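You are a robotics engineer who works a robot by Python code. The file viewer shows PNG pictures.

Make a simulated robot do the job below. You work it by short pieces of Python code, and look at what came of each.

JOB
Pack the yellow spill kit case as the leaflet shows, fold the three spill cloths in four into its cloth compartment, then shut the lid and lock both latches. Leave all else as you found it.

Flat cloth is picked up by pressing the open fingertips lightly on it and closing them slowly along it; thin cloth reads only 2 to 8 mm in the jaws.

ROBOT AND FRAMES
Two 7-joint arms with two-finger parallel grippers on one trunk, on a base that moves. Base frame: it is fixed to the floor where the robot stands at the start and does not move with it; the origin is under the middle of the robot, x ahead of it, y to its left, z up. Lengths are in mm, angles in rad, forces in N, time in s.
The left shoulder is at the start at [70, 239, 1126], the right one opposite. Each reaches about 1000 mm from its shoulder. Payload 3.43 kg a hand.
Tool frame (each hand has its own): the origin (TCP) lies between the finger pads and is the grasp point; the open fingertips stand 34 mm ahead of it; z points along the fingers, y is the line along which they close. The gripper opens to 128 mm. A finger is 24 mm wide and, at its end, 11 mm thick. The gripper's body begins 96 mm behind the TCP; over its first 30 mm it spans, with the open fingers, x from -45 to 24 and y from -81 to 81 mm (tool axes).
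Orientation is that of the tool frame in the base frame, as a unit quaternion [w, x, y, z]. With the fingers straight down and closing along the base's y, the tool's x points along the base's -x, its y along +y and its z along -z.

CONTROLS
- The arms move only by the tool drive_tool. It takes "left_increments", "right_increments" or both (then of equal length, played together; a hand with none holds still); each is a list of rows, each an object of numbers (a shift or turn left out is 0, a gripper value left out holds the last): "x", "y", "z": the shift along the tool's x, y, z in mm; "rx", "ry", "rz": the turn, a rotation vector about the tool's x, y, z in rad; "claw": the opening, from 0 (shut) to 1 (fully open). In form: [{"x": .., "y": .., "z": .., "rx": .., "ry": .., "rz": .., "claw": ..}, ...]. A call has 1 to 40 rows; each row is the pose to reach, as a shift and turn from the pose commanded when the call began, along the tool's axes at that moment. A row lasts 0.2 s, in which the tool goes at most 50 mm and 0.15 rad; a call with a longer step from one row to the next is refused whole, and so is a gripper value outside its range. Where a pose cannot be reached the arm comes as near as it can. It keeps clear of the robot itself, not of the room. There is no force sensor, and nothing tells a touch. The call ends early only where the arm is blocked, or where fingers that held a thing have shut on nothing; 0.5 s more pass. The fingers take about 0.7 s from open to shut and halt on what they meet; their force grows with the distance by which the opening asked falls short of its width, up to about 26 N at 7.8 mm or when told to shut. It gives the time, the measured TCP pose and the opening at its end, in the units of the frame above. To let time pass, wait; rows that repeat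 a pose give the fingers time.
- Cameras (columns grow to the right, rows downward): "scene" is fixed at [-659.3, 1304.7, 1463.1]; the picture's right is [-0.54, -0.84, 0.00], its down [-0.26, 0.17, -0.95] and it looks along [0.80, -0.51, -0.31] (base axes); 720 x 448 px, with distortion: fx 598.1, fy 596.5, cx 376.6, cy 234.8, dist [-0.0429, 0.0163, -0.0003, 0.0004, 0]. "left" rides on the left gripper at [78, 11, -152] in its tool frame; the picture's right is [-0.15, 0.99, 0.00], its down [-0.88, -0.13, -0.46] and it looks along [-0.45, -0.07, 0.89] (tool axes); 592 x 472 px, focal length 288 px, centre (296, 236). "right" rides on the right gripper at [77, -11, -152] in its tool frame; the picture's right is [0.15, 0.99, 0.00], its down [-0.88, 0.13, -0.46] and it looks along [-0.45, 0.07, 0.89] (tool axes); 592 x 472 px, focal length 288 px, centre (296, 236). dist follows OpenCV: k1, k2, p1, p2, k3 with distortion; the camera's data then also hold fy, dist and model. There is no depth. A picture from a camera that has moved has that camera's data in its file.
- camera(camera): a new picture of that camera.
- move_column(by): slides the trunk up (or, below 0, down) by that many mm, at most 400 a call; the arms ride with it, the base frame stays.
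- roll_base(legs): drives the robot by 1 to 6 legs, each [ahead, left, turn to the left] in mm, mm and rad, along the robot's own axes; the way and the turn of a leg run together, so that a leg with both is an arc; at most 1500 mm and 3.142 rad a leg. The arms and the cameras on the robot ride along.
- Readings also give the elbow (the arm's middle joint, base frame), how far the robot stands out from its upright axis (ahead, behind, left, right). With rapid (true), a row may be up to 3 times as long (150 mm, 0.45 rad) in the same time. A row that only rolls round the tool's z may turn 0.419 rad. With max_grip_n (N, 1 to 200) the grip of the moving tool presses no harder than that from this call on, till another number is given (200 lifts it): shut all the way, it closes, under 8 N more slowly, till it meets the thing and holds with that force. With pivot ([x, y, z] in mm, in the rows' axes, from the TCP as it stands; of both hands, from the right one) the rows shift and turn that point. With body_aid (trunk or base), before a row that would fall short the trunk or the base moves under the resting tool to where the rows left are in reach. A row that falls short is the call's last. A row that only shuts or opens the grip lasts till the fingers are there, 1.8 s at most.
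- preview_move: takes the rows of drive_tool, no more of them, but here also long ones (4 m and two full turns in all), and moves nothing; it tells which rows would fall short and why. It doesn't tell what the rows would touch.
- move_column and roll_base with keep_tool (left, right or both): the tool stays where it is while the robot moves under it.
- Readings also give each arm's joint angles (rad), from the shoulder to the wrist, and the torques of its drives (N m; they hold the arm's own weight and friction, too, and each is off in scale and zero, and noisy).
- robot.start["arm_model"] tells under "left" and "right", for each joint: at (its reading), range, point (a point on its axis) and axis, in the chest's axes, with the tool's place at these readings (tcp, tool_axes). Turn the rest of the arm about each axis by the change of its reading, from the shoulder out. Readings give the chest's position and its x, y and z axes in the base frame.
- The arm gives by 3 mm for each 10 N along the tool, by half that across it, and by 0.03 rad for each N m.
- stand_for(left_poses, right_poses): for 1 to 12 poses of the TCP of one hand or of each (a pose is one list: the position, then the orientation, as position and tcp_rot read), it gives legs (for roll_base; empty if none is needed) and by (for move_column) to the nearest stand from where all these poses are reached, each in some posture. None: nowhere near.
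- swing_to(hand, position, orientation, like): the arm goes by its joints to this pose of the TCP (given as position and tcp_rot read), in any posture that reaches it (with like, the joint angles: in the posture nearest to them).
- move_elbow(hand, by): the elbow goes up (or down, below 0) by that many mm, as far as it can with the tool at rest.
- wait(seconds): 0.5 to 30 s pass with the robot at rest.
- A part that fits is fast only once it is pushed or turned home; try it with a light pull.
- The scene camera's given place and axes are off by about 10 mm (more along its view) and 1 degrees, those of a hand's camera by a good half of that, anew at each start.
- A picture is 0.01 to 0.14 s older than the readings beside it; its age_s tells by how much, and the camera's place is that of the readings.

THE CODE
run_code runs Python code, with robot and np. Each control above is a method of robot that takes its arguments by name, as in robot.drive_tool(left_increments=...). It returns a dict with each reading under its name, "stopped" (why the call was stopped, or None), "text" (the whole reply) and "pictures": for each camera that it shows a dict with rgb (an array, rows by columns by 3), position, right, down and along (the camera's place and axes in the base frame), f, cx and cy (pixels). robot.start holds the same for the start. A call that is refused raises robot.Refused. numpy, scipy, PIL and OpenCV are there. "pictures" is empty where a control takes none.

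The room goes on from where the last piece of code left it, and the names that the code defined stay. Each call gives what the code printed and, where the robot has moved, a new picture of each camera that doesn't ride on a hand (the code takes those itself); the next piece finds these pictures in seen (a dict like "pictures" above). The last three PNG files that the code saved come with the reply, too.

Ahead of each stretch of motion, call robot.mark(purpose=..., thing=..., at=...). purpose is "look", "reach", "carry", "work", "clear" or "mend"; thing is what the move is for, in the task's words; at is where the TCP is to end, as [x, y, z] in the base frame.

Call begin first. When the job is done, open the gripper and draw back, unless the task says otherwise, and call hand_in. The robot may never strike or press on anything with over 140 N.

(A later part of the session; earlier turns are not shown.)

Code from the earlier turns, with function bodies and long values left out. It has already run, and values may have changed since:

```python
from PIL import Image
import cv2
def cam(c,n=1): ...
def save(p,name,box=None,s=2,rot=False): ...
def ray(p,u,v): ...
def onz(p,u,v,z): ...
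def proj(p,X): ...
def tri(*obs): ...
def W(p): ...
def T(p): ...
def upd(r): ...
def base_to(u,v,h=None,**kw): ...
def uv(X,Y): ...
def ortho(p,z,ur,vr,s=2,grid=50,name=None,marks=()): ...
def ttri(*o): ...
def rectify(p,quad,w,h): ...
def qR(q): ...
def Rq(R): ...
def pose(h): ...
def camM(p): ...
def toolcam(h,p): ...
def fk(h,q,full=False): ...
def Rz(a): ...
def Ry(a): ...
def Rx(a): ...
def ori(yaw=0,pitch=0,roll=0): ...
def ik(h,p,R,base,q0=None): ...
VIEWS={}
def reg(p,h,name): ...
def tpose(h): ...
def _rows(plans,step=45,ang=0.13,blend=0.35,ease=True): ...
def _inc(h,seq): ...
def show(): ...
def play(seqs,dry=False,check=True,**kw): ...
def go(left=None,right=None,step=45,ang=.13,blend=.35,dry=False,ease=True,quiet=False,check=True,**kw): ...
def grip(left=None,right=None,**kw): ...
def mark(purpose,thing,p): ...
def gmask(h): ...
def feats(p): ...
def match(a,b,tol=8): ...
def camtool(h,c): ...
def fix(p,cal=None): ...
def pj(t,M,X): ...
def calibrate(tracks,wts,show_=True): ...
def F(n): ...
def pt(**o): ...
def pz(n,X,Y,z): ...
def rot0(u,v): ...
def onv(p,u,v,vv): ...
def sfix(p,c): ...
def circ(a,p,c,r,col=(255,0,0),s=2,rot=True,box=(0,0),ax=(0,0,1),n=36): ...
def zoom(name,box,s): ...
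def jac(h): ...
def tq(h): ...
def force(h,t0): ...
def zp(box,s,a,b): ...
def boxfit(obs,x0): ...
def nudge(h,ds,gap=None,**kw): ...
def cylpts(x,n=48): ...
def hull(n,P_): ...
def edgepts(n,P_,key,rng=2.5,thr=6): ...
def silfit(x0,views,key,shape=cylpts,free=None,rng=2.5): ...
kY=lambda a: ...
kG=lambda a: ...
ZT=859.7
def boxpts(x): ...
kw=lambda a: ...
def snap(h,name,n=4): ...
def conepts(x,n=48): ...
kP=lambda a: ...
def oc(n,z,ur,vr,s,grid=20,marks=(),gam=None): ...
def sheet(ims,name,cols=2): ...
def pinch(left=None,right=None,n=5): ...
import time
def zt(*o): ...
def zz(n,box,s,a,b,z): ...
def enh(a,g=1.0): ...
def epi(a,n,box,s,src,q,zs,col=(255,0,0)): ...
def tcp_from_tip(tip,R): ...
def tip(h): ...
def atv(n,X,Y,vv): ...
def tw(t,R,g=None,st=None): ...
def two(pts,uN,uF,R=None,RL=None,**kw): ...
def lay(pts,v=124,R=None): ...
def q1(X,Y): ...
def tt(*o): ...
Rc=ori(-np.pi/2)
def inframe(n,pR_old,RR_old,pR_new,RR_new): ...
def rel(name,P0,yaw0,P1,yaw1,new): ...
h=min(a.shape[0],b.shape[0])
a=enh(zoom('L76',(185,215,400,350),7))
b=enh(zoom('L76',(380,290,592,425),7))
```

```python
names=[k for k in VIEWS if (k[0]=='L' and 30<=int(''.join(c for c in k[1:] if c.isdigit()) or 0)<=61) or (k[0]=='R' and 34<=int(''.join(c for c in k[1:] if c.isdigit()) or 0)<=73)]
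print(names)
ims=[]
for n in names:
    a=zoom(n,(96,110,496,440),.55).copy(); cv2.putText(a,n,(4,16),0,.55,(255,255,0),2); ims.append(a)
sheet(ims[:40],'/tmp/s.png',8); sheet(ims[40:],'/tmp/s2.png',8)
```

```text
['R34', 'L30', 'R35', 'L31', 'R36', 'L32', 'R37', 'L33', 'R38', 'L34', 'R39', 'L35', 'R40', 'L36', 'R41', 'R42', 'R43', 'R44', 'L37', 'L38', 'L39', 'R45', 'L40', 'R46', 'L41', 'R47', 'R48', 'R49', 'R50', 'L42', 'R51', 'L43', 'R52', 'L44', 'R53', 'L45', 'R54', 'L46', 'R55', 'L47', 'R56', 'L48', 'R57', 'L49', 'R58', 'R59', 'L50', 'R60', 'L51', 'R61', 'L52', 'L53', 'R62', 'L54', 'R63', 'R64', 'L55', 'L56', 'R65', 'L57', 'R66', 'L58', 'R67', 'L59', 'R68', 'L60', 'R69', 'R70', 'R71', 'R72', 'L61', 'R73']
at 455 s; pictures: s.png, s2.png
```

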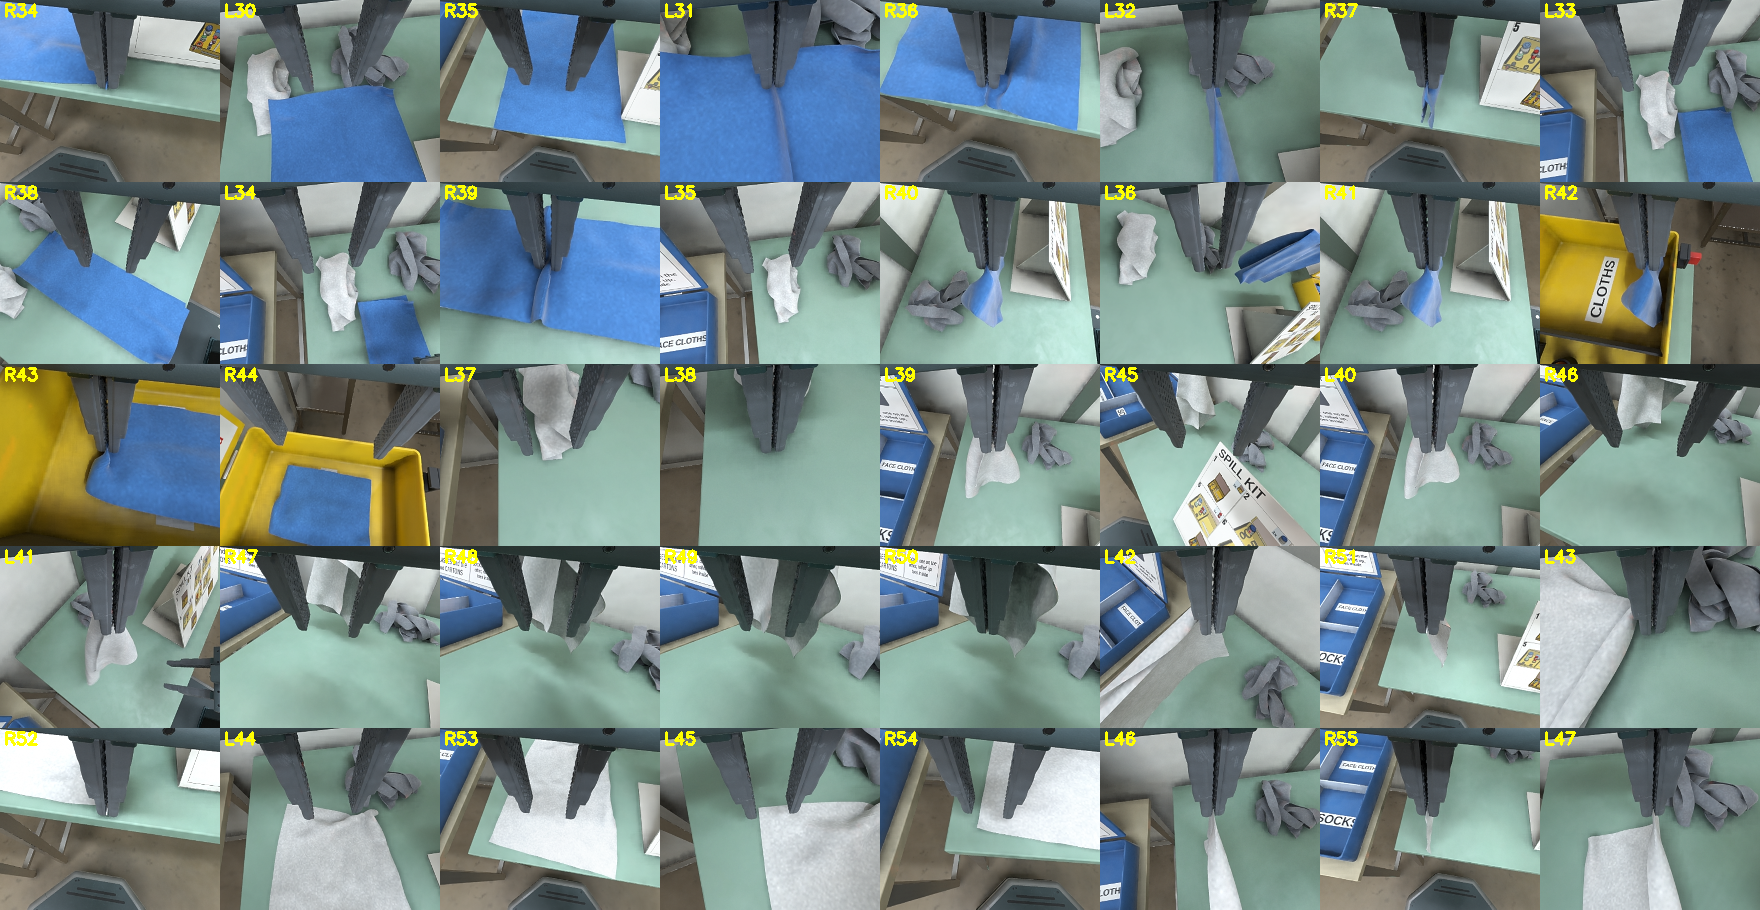

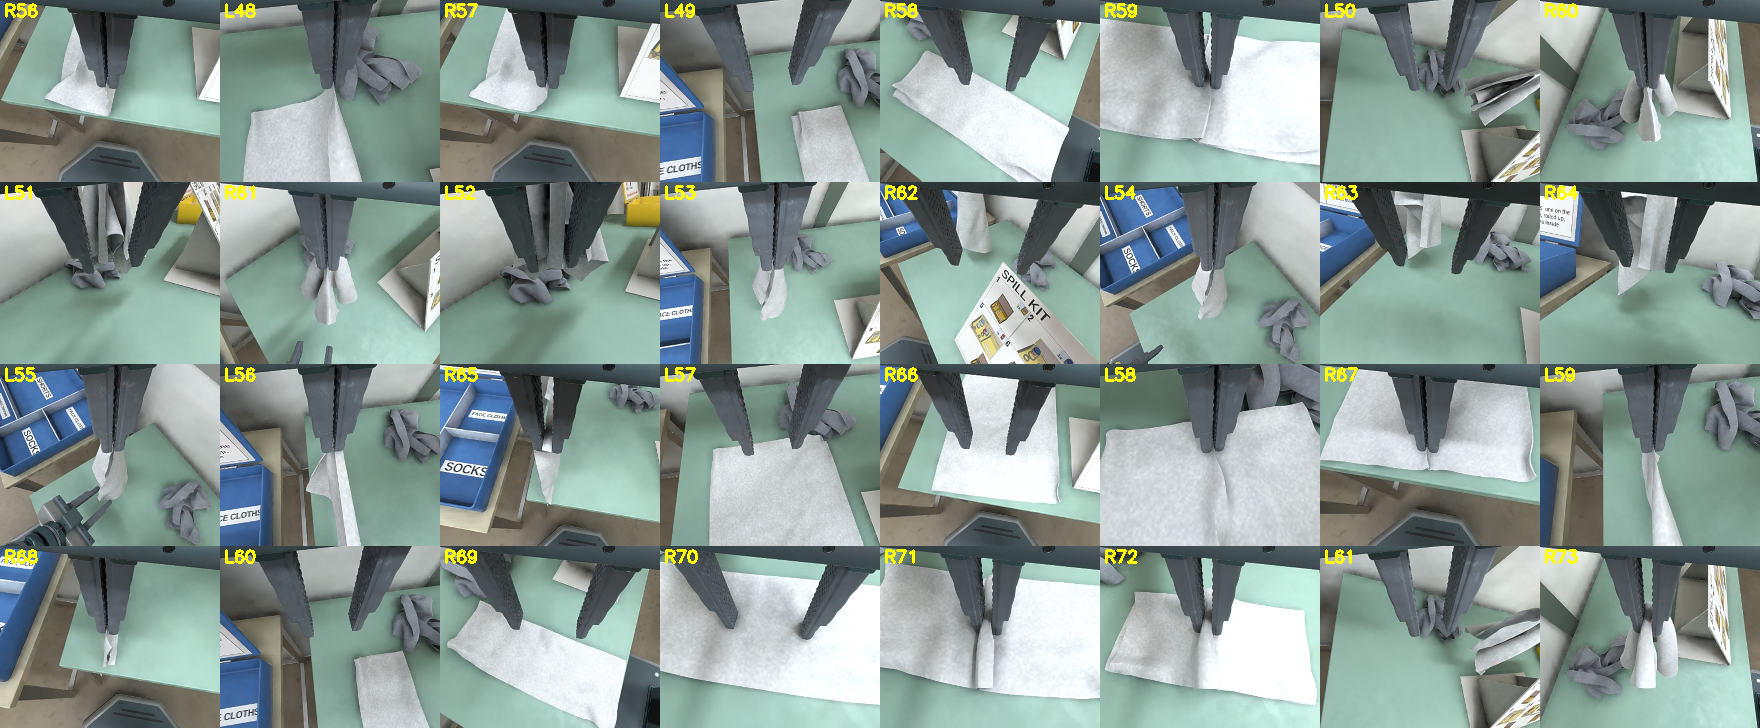

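```python
g=lambda a,gam:(255*(a/255.)**gam).astype(np.uint8)
sheet([enh(zoom(n,(96,150,546,472),1.4)) for n in ['R38','R39','L33','R69','R70','L60']],'/tmp/s.png',3)
sheet([enh(zoom('L36',(330,170,520,330),3.3)),enh(zoom('R37',(200,200,390,360),3.3)),enh(zoom('R68',(200,200,390,360),3.3)),enh(zoom('R87',(200,200,390,360),3.3)),enh(zoom('L59',(220,230,410,390),3.3)),enh(zoom('L32',(220,230,410,390),3.3))],'/tmp/s2.png',3)
```

```text
at 455 s; pictures: s.png, s2.png
```

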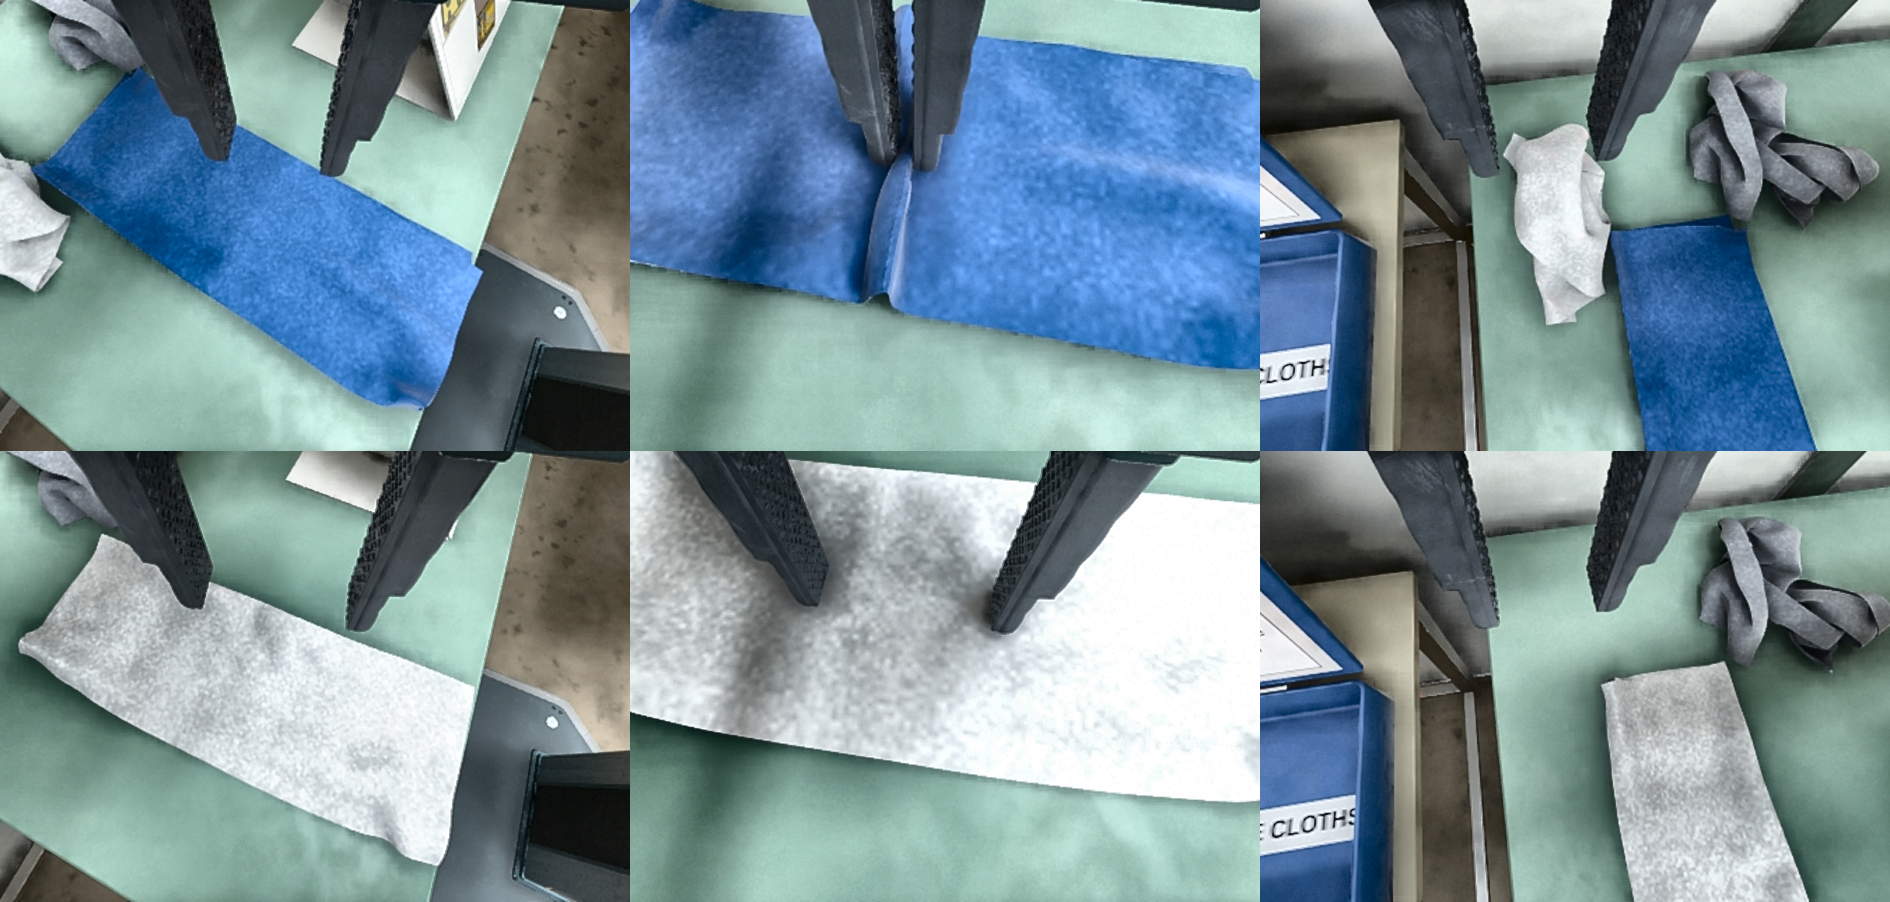

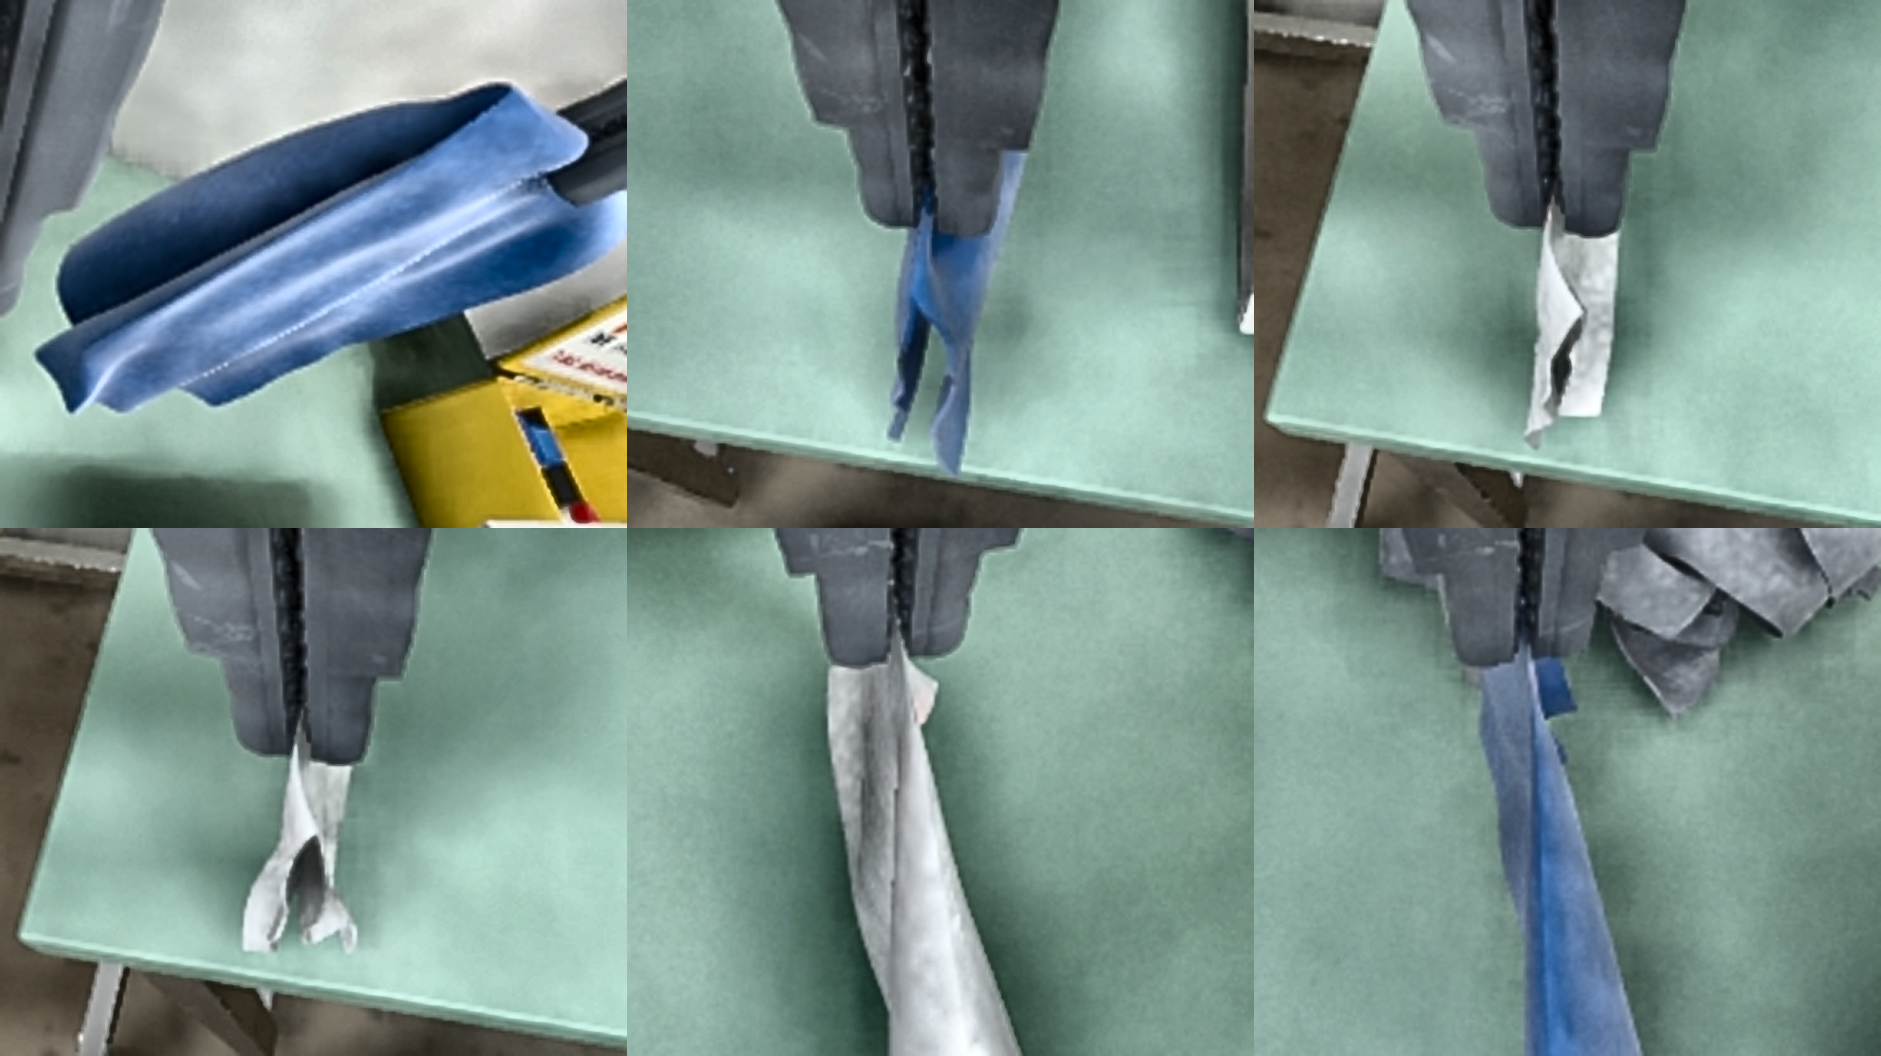

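```python
sheet([enh(g(zoom('R43',(180,260,592,472),2.2),.7)),enh(g(zoom('R44',(180,300,420,440),3.4),.7)),enh(g(zoom('R39',(200,270,380,400),4.2),.7)),enh(g(zoom('L36',(340,190,520,310),5),.55))],'/tmp/s.png',2)
```

```text
at 455 s; pictures: s.png
```

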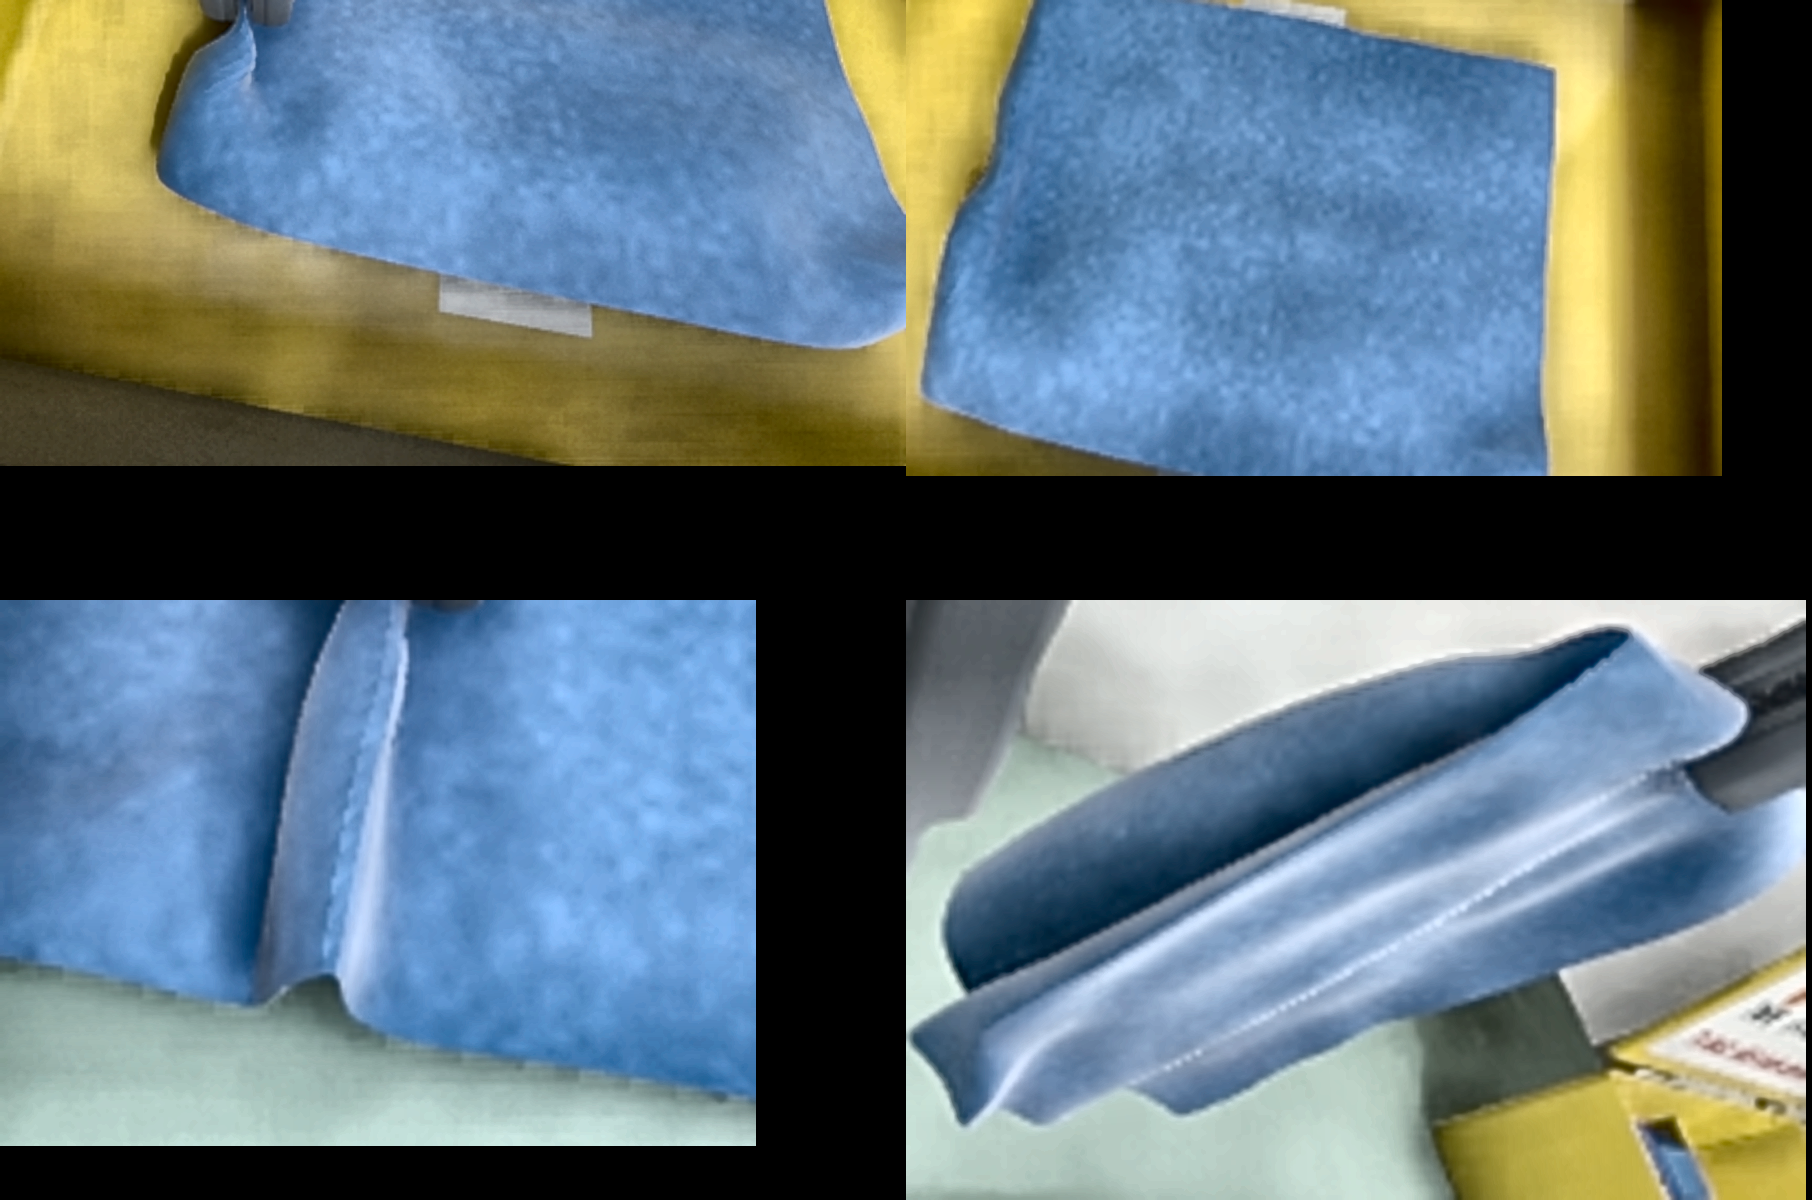

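```python
def shade(n,ur,vr,s=2.2,sig=3.5,lo=3,hi=97,col='blue'):
    a=ortho(F(n),ZT+3,ur,vr,s,grid=0) if False else ortho(F(n),ZT+3,ur,vr,s,grid=1000)
    f=a.astype(float)
    if col=='blue': m=(f[...,2]>f[...,0]+35)&(f[...,2]>f[...,1]+15)
    else: m=(abs(f[...,1]-f[...,0])<12)&(f.mean(2)>140)
    m=cv2.erode(m.astype(np.uint8),np.ones((3,3)))>0
    y=f.mean(2); k=cv2.GaussianBlur(y*m,(0,0),sig*s)/np.maximum(cv2.GaussianBlur(m*1.,(0,0),sig*s),1e-3)
    k2=cv2.GaussianBlur(y*m,(0,0),25*s)/np.maximum(cv2.GaussianBlur(m*1.,(0,0),25*s),1e-3)
    k=k/np.maximum(k2,1)
    l,h=np.percentile(k[m],[lo,hi]); o=np.clip((k-l)/(h-l),0,1)*255
    out=a.copy(); out[m]=o[m][:,None].astype(np.uint8); cv2.putText(out,n,(5,out.shape[0]-8),0,.6,(255,255,0),2); return out
sheet([shade('R38',(-20,430),(1130,1350),1.7),shade('R39',(-20,430),(1130,1350),1.7),shade('L33',(-20,430),(1130,1350),1.7),shade('R89',(-20,430),(1220,1440),1.7,col='w'),shade('R88',(-20,430),(1220,1440),1.7,col='w')],'/tmp/s.png',5)
```

```text
at 455 s; pictures: s.png
```

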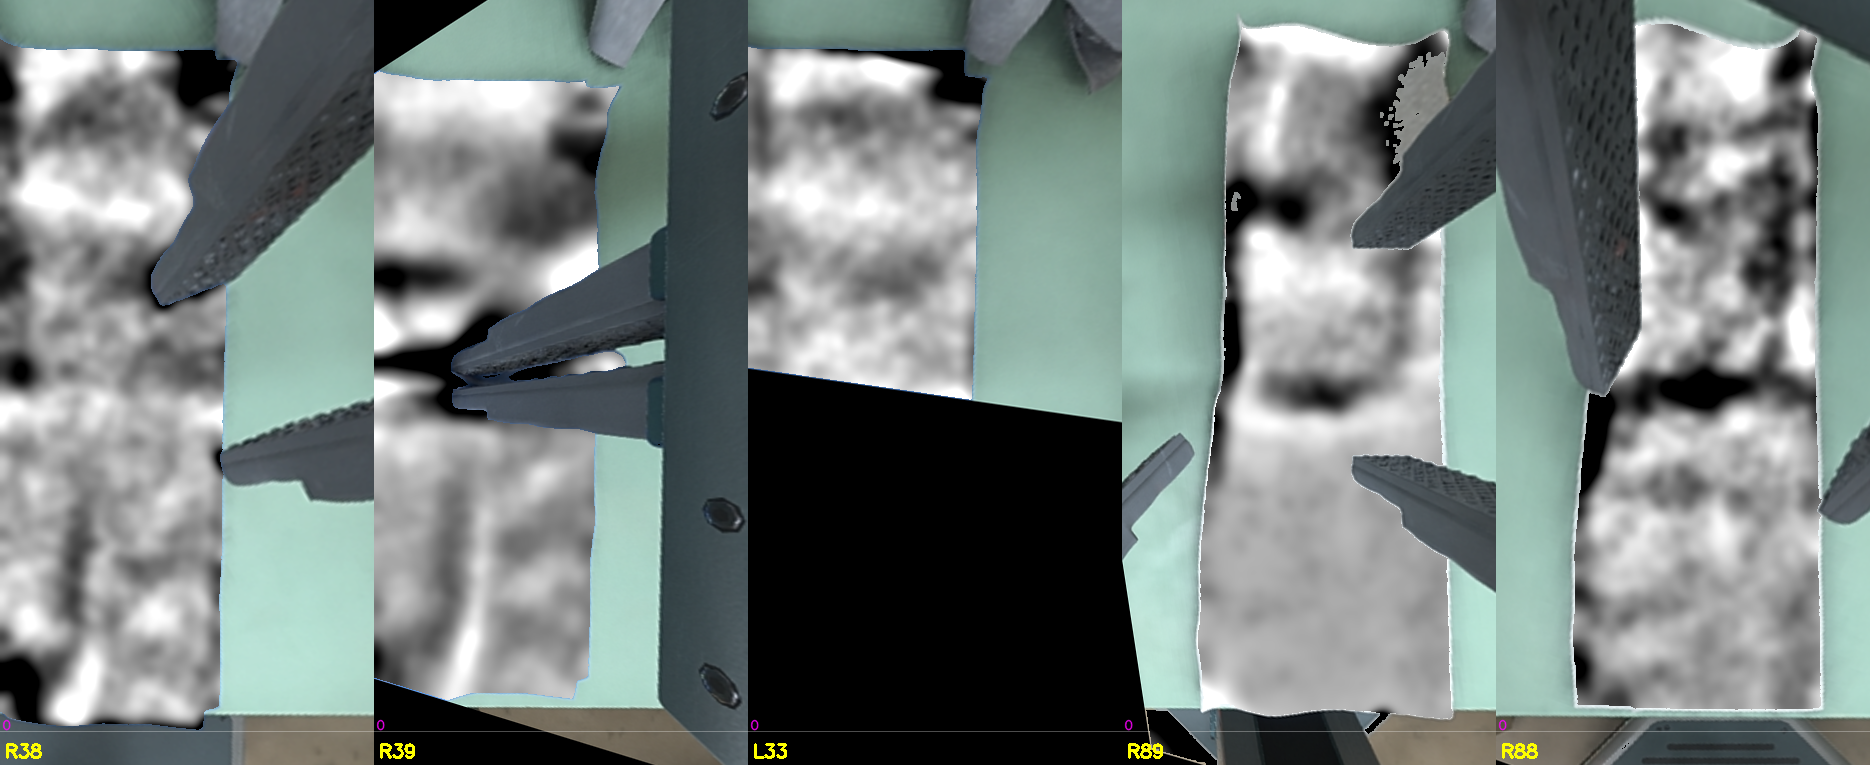

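```python
ims=[]
for n in ['L32','R37','L59','R68','L74','R87']:
    p=F(n); pos=T(np.array(p['position'])); 
    sgn=1 if n[0]=='L' else -1
    tcp=pos+[78,-11*sgn,-152]; zb=tcp[2]-34-125
    print(n,tcp.round(),zb-ZT)
    v0=int(round(tcp[1]/10)*10)
    ims.append(oc(n,zb,(-20,440),(v0-60,v0+60),2,grid=20))
sheet(ims,'/tmp/s.png',6)
```

```text
L32 [ 368. 1212. 1044.] 24.825559650760397
R37 [  47. 1207. 1052.] 33.503498740897385
L59 [ 377. 1403. 1043.] 24.254764097330963
R68 [  47. 1398. 1051.] 32.50657185507248
L74 [ 384. 1404. 1042.] 23.651740445686983
R87 [  45. 1397. 1055.] 36.29879113708398
at 455 s; pictures: s.png
```

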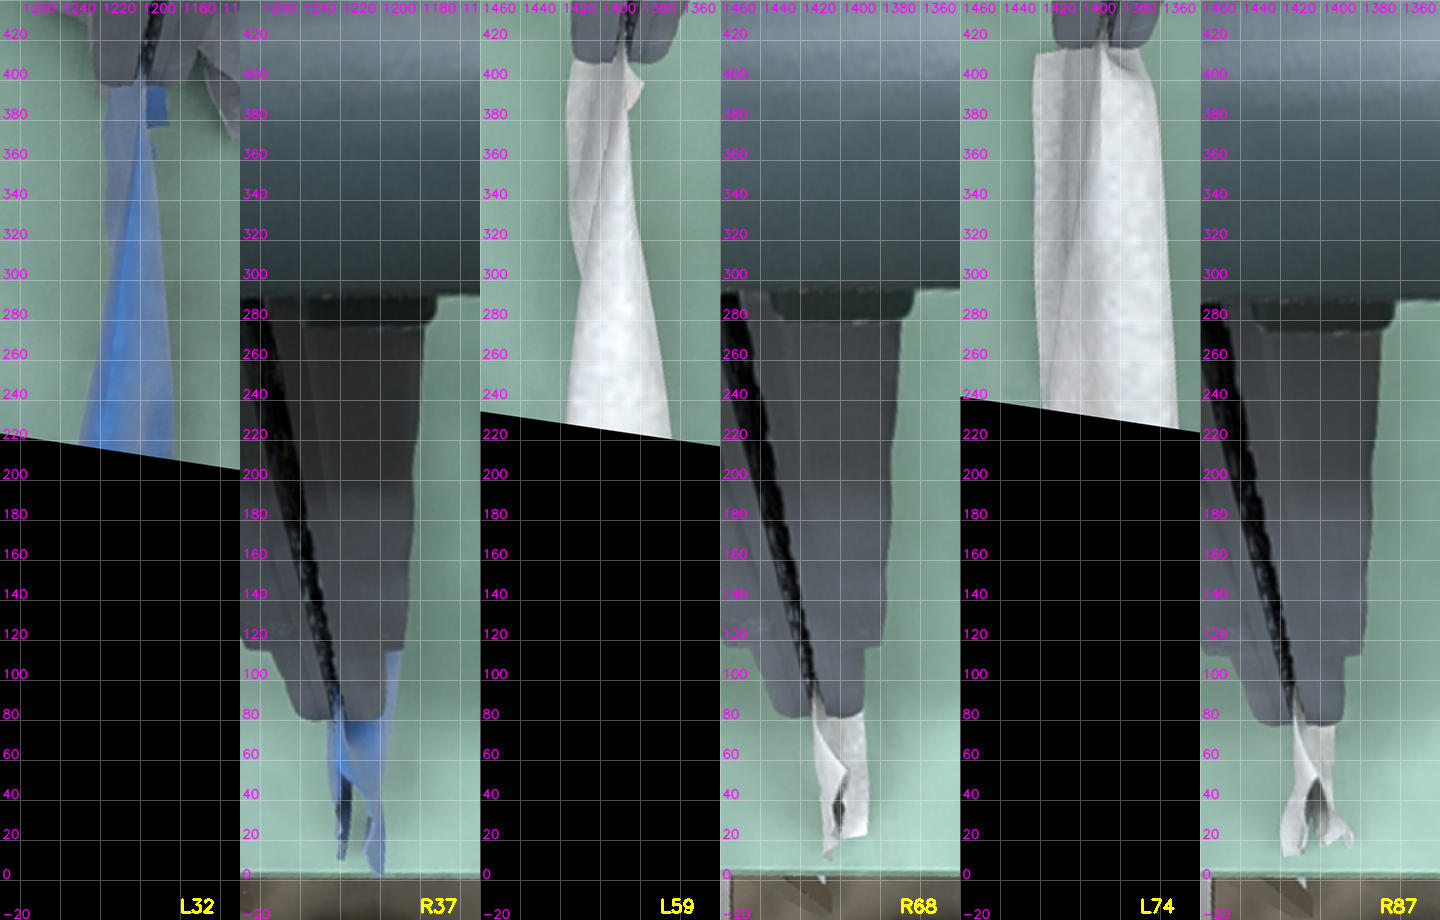

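```python
a=enh(zoom('R89',(50,280,130,345),9)); b=enh(zoom('L75',(285,235,365,300),9)); c_=enh(zoom('L76',(185,230,265,295),9))
Image.fromarray(np.hstack([a,b,c_])).save('/tmp/z.png')
X,e=tri((F('R89'),*uv(124,620)),(F('L75'),*zp((230,220),4,290,140)),(F('L76'),*zp((185,215),7,82,247))); print(T(X).round(1),e)
for z in (870,880,890):
    print(z,[tuple(pz('R89',X,Y,z)[:2]) for X,Y in((124,620),(160,626),(215,647),(300,666),(400,682),(500,697),(580,705))])
    print(z,[tuple(zz('L75',(230,220),4,X,Y,z)[:2]) for X,Y in((290,140),(301,180),(300,270),(315,410),(340,550),(365,680),(400,860))])
```

```text
[ 402.3 1374.1  885. ] [0.5, 0.8, 0.8]
870 [(np.float64(414.6), np.float64(1373.0)), (np.float64(397.7), np.float64(1373.1)), (np.float64(369.9), np.float64(1378.0)), (np.float64(330.9), np.float64(1380.1)), (np.float64(287.3), np.float64(1380.0)), (np.float64(245.0), np.float64(1379.6)), (np.float64(212.1), np.float64(1377.8))]
870 [(np.float64(409.3), np.float64(1373.1)), (np.float64(395.3), np.float64(1371.8)), (np.float64(366.4), np.float64(1376.8)), (np.float64(324.7), np.float64(1379.2)), (np.float64(286.9), np.float64(1378.6)), (np.float64(254.9), np.float64(1377.7)), (np.float64(215.1), np.float64(1376.5))]
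880 [(np.float64(406.1), np.float64(1374.0)), (np.float64(389.9), np.float64(1374.1)), (np.float64(363.3), np.float64(1378.8)), (np.float64(325.8), np.float64(1380.8)), (np.float64(283.9), np.float64(1380.7)), (np.float64(243.3), np.float64(1380.4)), (np.float64(211.7), np.float64(1378.6))]
880 [(np.float64(405.2), np.float64(1373.9)), (np.float64(391.5), np.float64(1372.7)), (np.float64(363.5), np.float64(1377.6)), (np.float64(323.1), np.float64(1379.9)), (np.float64(286.3), np.float64(1379.4)), (np.float64(255.3), np.float64(1378.5)), (np.float64(216.6), np.float64(1377.2))]
890 [(np.float64(397.7), np.float64(1375.0)), (np.float64(382.1), np.float64(1375.1)), (np.float64(356.6), np.float64(1379.6)), (np.float64(320.7), np.float64(1381.5)), (np.float64(280.5), np.float64(1381.4)), (np.float64(241.6), np.float64(1381.1)), (np.float64(211.3), np.float64(1379.4))]
890 [(np.float64(401.0), np.float64(1374.8)), (np.float64(387.8), np.float64(1373.6)), (np.float64(360.6), np.float64(1378.3)), (np.float64(321.4), np.float64(1380.6)), (np.float64(285.7), np.float64(1380.1)), (np.float64(255.6), np.float64(1379.2)), (np.float64(218.2), np.float64(1378.0))]
at 455 s; pictures: none, as the robot has not moved
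```

```python
Image.fromarray(np.hstack([a,b,c_])[:, :, :].copy()).resize((1800,488)).save('/tmp/corner.png')
```

```text
at 455 s; pictures: corner.png
```

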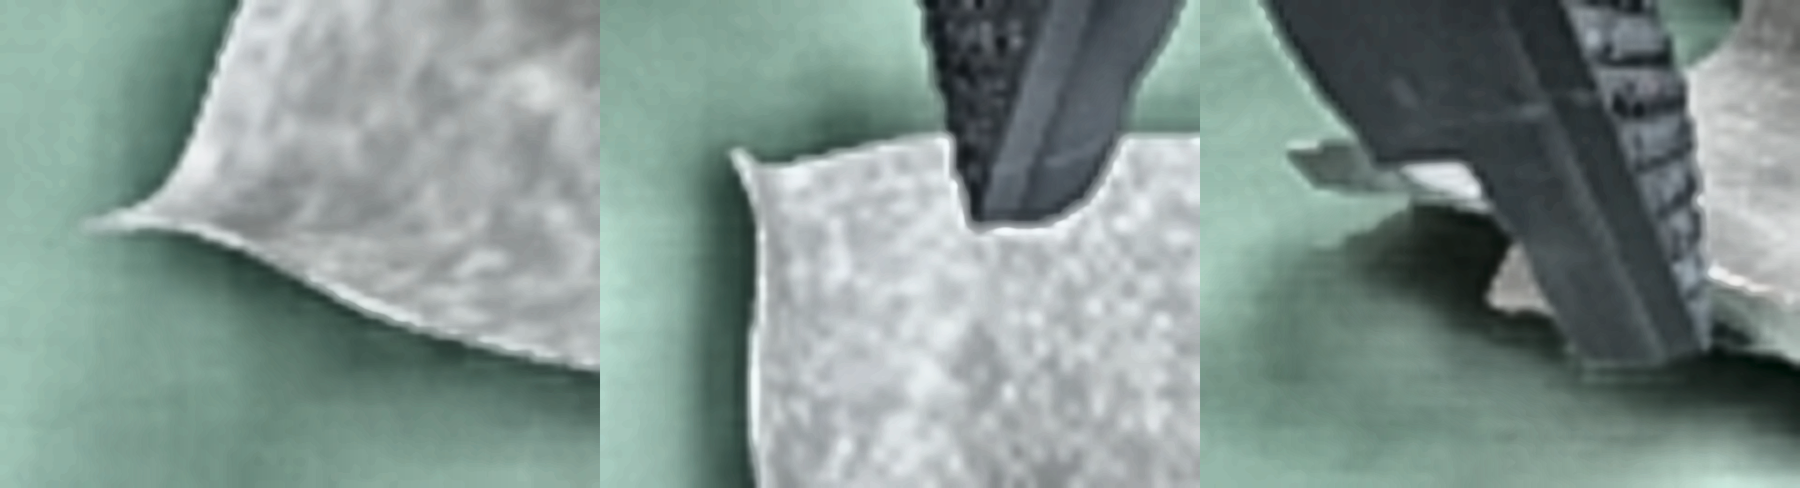

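```python
R=ori(0,0,-.4); tA=np.array([391,1364,872.5])
mark('mend','white spill cloth',tcp_from_tip(tA,R))
go(left=[tw((300,1410,965),ori(-.4,.35,-.2),44,35),tw(tA+[0,16,45],R,38,25),tw(tA,R,36,14)],
   right=[((140,1290,1060),ori(-.9,.1),70),((70,1240,1130),ori(-.1,.25),60),((60,1230,1140),ori(.2,.3),55)],ang=.14)
snap('left','L77',3)
Image.fromarray(enh(zoom('L77',(200,170,400,350),5))).save('/tmp/a1.png')
```

```text
NOT MOVED: right hand would fall short: row 16 (row 16: joint 4 at its end (1 is at the shoulder); short by 4.0 mm and 0.035 rad; the last pose is in reach with the trunk moved by -50.0 mm; with body_aid the robot looks for a place from which the rows are in reach)
Traceback (most recent call last):
  File "code135", line 3, in <module>
    go(left=[tw((300,1410,965),ori(-.4,.35,-.2),44,35),tw(tA+[0,16,45],R,38,25),tw(tA,R,36,14)],
    ~~^^^^^^^^^^^^^^^^^^^^^^^^^^^^^^^^^^^^^^^^^^^^^^^^^^^^^^^^^^^^^^^^^^^^^^^^^^^^^^^^^^^^^^^^^^
  File "code10", line 70, in go
    r=play(_rows(plans,step,ang,blend,ease),dry,check,**kw)
  File "code10", line 64, in play
    if 'short' in t and 'would fall short' in t: print('NOT MOVED:',t); raise RuntimeError('unreachable')
                                                                        ^^^^^^^^^^^^^^^^^^^^^^^^^^^^^^^^^
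RuntimeError: unreachable
at 455 s; pictures: scene
```

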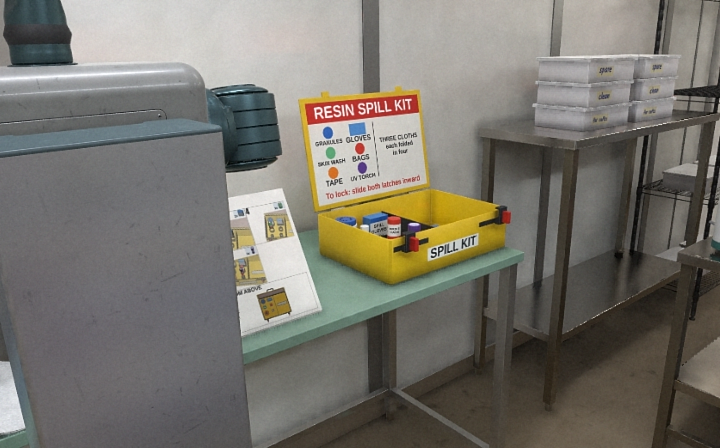

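```python
mark('mend','white spill cloth',(27,1315,893.5))
go(left=[tw((280,1425,985),ori(-.45,.4,-.15),48,30),tw((345,1405,965),ori(0,.1,-.4),40,30),(None,None),(None,None)],
   right=[((110,1318,965),ori(-.7),55,35),((62,1315,930),ori(0),40,25),((62,1315,893.8),ori(0),40,14),((27,1315,893.8),ori(0),40,8)],ang=.15,blend=.15)
R=ori(0,0,-.5)
go(right=[((25,1320,935),ori(0),40,20),tw((-10,1392,925),R,38,25)],ang=.14)
time.sleep(1)
snap('left','L77',3); snap('right','R90',3)
save(F('L77'),'/tmp/L77.png',rot=True,s=2); save(F('R90'),'/tmp/R90.png',rot=True,s=2)
```

```text
left [ 342.  1417.9  996.6] z [ 0.09 -0.39 -0.92] y [ 0.04  0.92 -0.39] gap 41.8 q [ 1.58  0.76 -1.92  1.72 -1.43  0.85 -2.3 ] elb [ 108. 1751. 1329.]
right [  27.4 1315.4  896.6] z [ 0.    0.01 -1.  ] y [0.   1.   0.01] gap 40.3 q [ 1.35 -0.01 -2.    2.09 -2.    1.32 -0.93] elb [ 190. 1034. 1228.]
NOT MOVED: right hand would fall short: row 7 (row 7: joint 2 at its end (1 is at the shoulder); short by 11.0 mm and 0.052 rad; no clear posture reaches the last pose from here; it does with the base 71.0 mm ahead and 71.0 to the left; it does with the tool turned by [-0.035, 0.227, -0.122] rad about the base axes; with body_aid the robot looks for a place from which the rows are in reach)
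Traceback (most recent call last):
  File "code136", line 5, in <module>
    go(right=[((25,1320,935),ori(0),40,20),tw((-10,1392,925),R,38,25)],ang=.14)
    ~~^^^^^^^^^^^^^^^^^^^^^^^^^^^^^^^^^^^^^^^^^^^^^^^^^^^^^^^^^^^^^^^^^^^^^^^^^
  File "code10", line 70, in go
    r=play(_rows(plans,step,ang,blend,ease),dry,check,**kw)
  File "code10", line 64, in play
    if 'short' in t and 'would fall short' in t: print('NOT MOVED:',t); raise RuntimeError('unreachable')
                                                                        ^^^^^^^^^^^^^^^^^^^^^^^^^^^^^^^^^
RuntimeError: unreachable
at 459 s; pictures: scene
```

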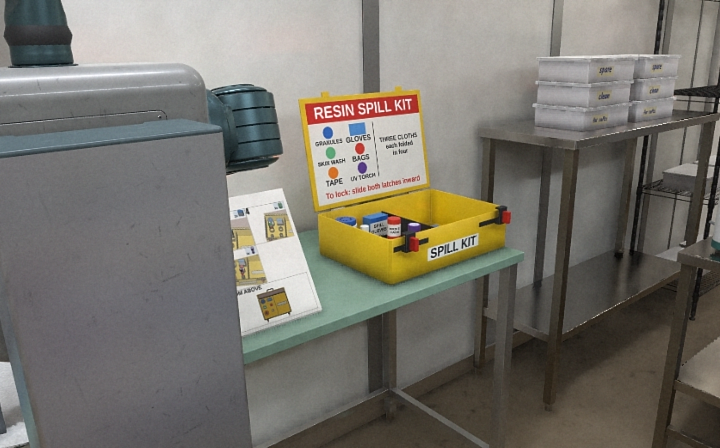

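```python
snap('left','L77',3); snap('right','R90',3)
save(F('L77'),'/tmp/L77.png',rot=True,s=2); save(F('R90'),'/tmp/R90.png',rot=True,s=2)
def can(**k):
    try:
        go(dry=True,**k); return True
    except Exception as e: return False
for yw_,pt_,ro in((0,0,-.3),(0,-.2,-.4),(0,-.25,-.5),(0,0,-.2),(.2,0,-.4),(-.2,0,-.4),(0,.2,-.3)):
    R=ori(yw_,pt_,ro); print((yw_,pt_,ro),can(right=[((25,1320,935),ori(0),40,20),tw((-10,1392,925),R,38,25),tw((-10,1380,862),R,38,25)],ang=.14))
```

```text
10 rows: every row is in reach
(0, 0, -0.3) True
10 rows: every row is in reach
(0, -0.2, -0.4) True
10 rows: every row is in reach
(0, -0.25, -0.5) True
10 rows: every row is in reach
(0, 0, -0.2) True
10 rows: right hand would fall short: row 7, 8, 9, 10 (row 7: the arm would meet the robot's body; short by 8.0 mm and 0.052 rad; another posture of the arm reaches the last pose; with body_aid the robot looks for a place from which the rows are in reach)
(0.2, 0, -0.4) True
10 rows: every row is in reach
(-0.2, 0, -0.4) True
10 rows: every row is in reach
(0, 0.2, -0.3) True
at 459 s; pictures: scene, L77.png, R90.png
```

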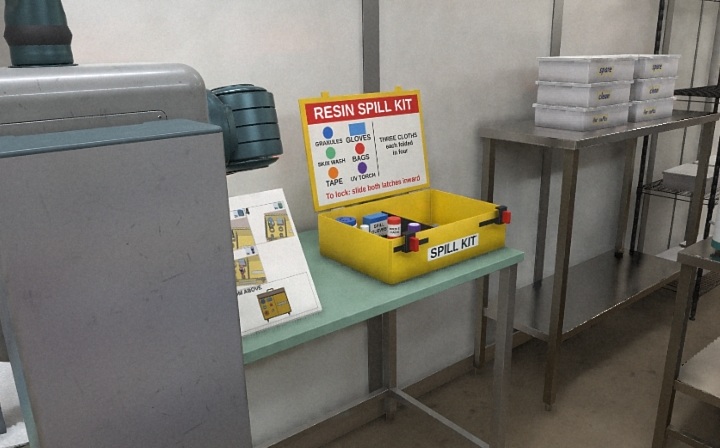

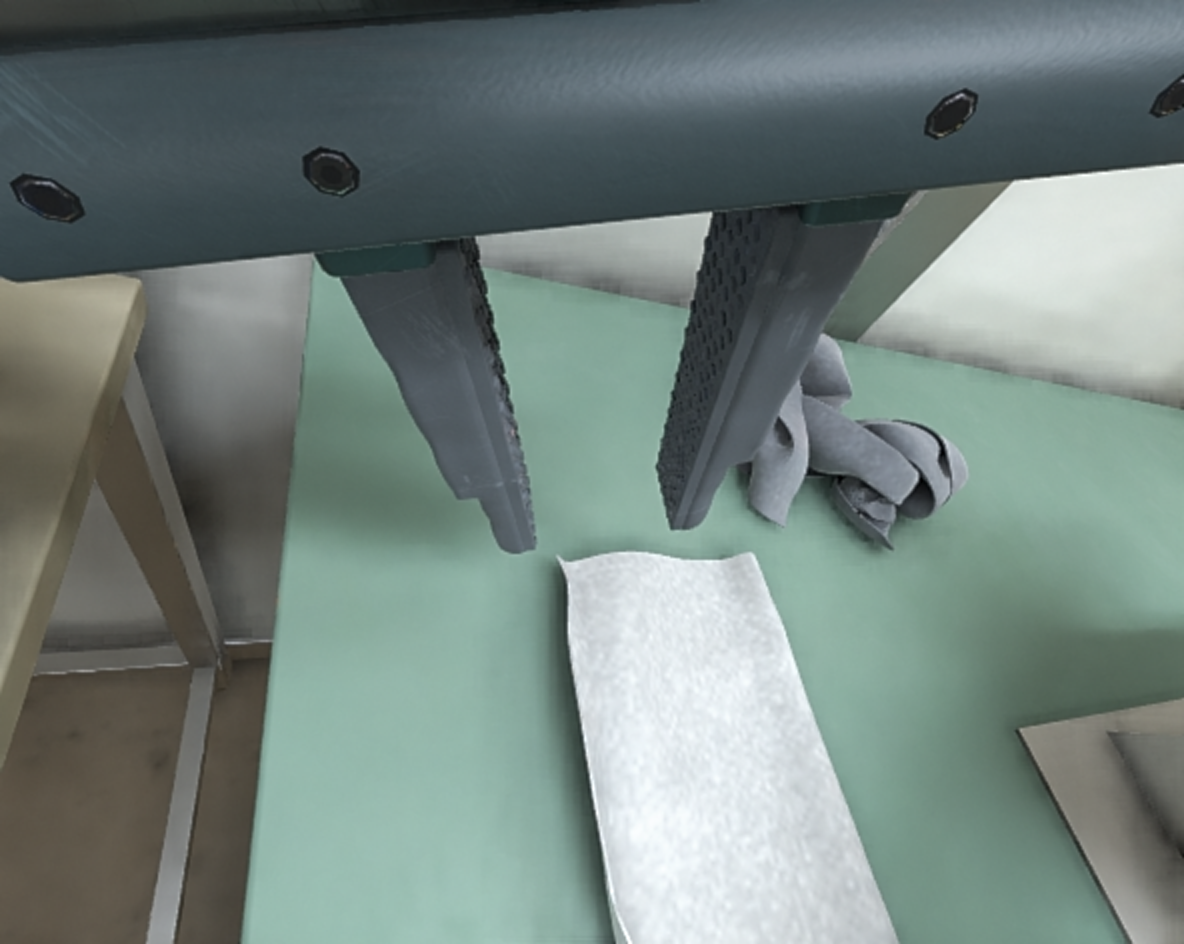

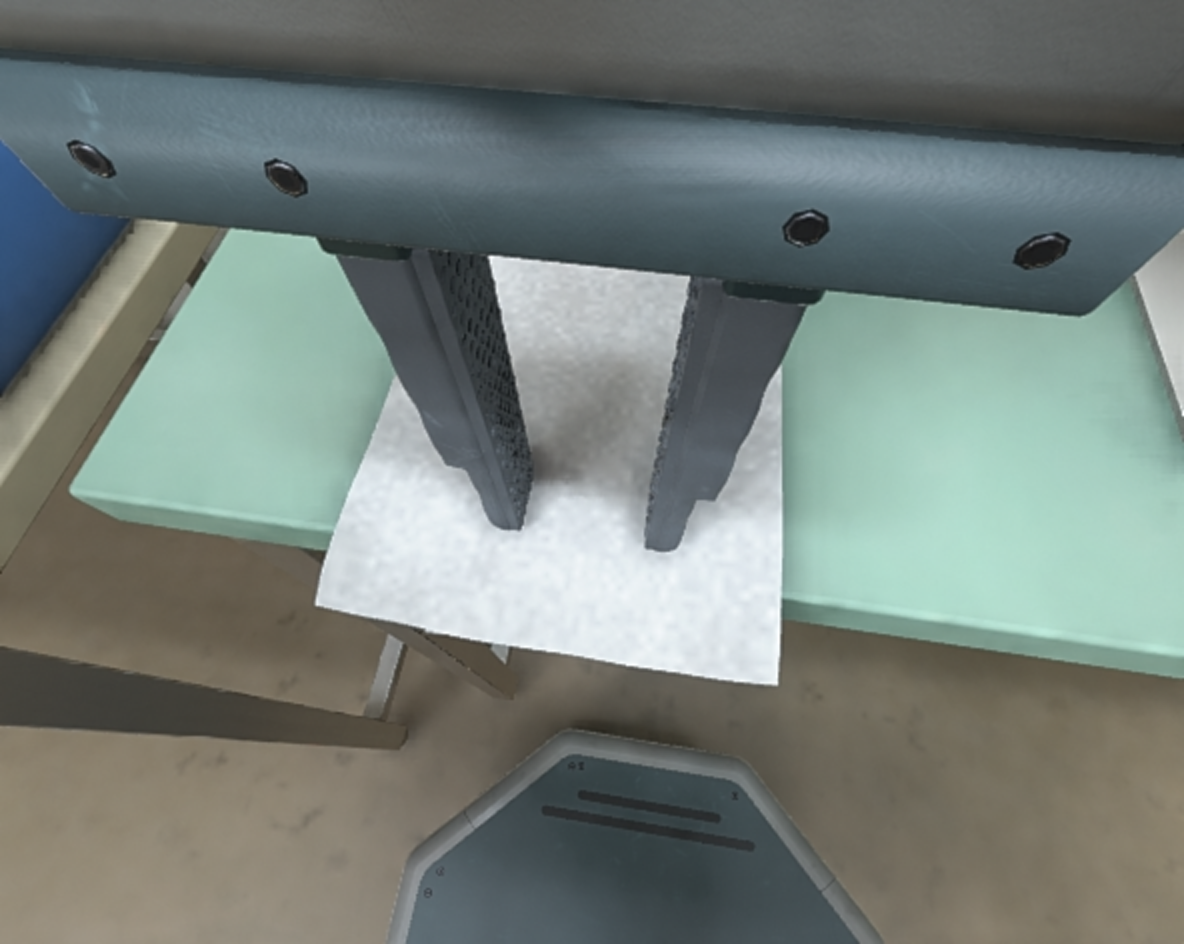

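```python
snap('right','R90',8)
a=zoom('R90',(145,255,290,345),10); b=zoom('R90',(265,275,410,365),10)
Image.fromarray(a).save('/tmp/a1.png'); Image.fromarray(b).save('/tmp/a2.png')
for X,Y in((316,604),(400,622),(550,652),(778,685),(345,500),(395,380)): print(pz('R90',X,Y,ZT+3))
print(pt(L77=(557,556),R89=(124,620)) if False else pz('L77',557,556,885))
```

```text
[ -17.2 1395.5  862.7]
[ -18.8 1367.4  862.7]
[ -20.9 1319.4  862.7]
[ -20.3 1251.   862.7]
[  18.8 1398.6  862.7]
[  70.1 1396.7  862.7]
[ 367.3 1386.3  885. ]
at 459 s; pictures: a1.png, a2.png
```

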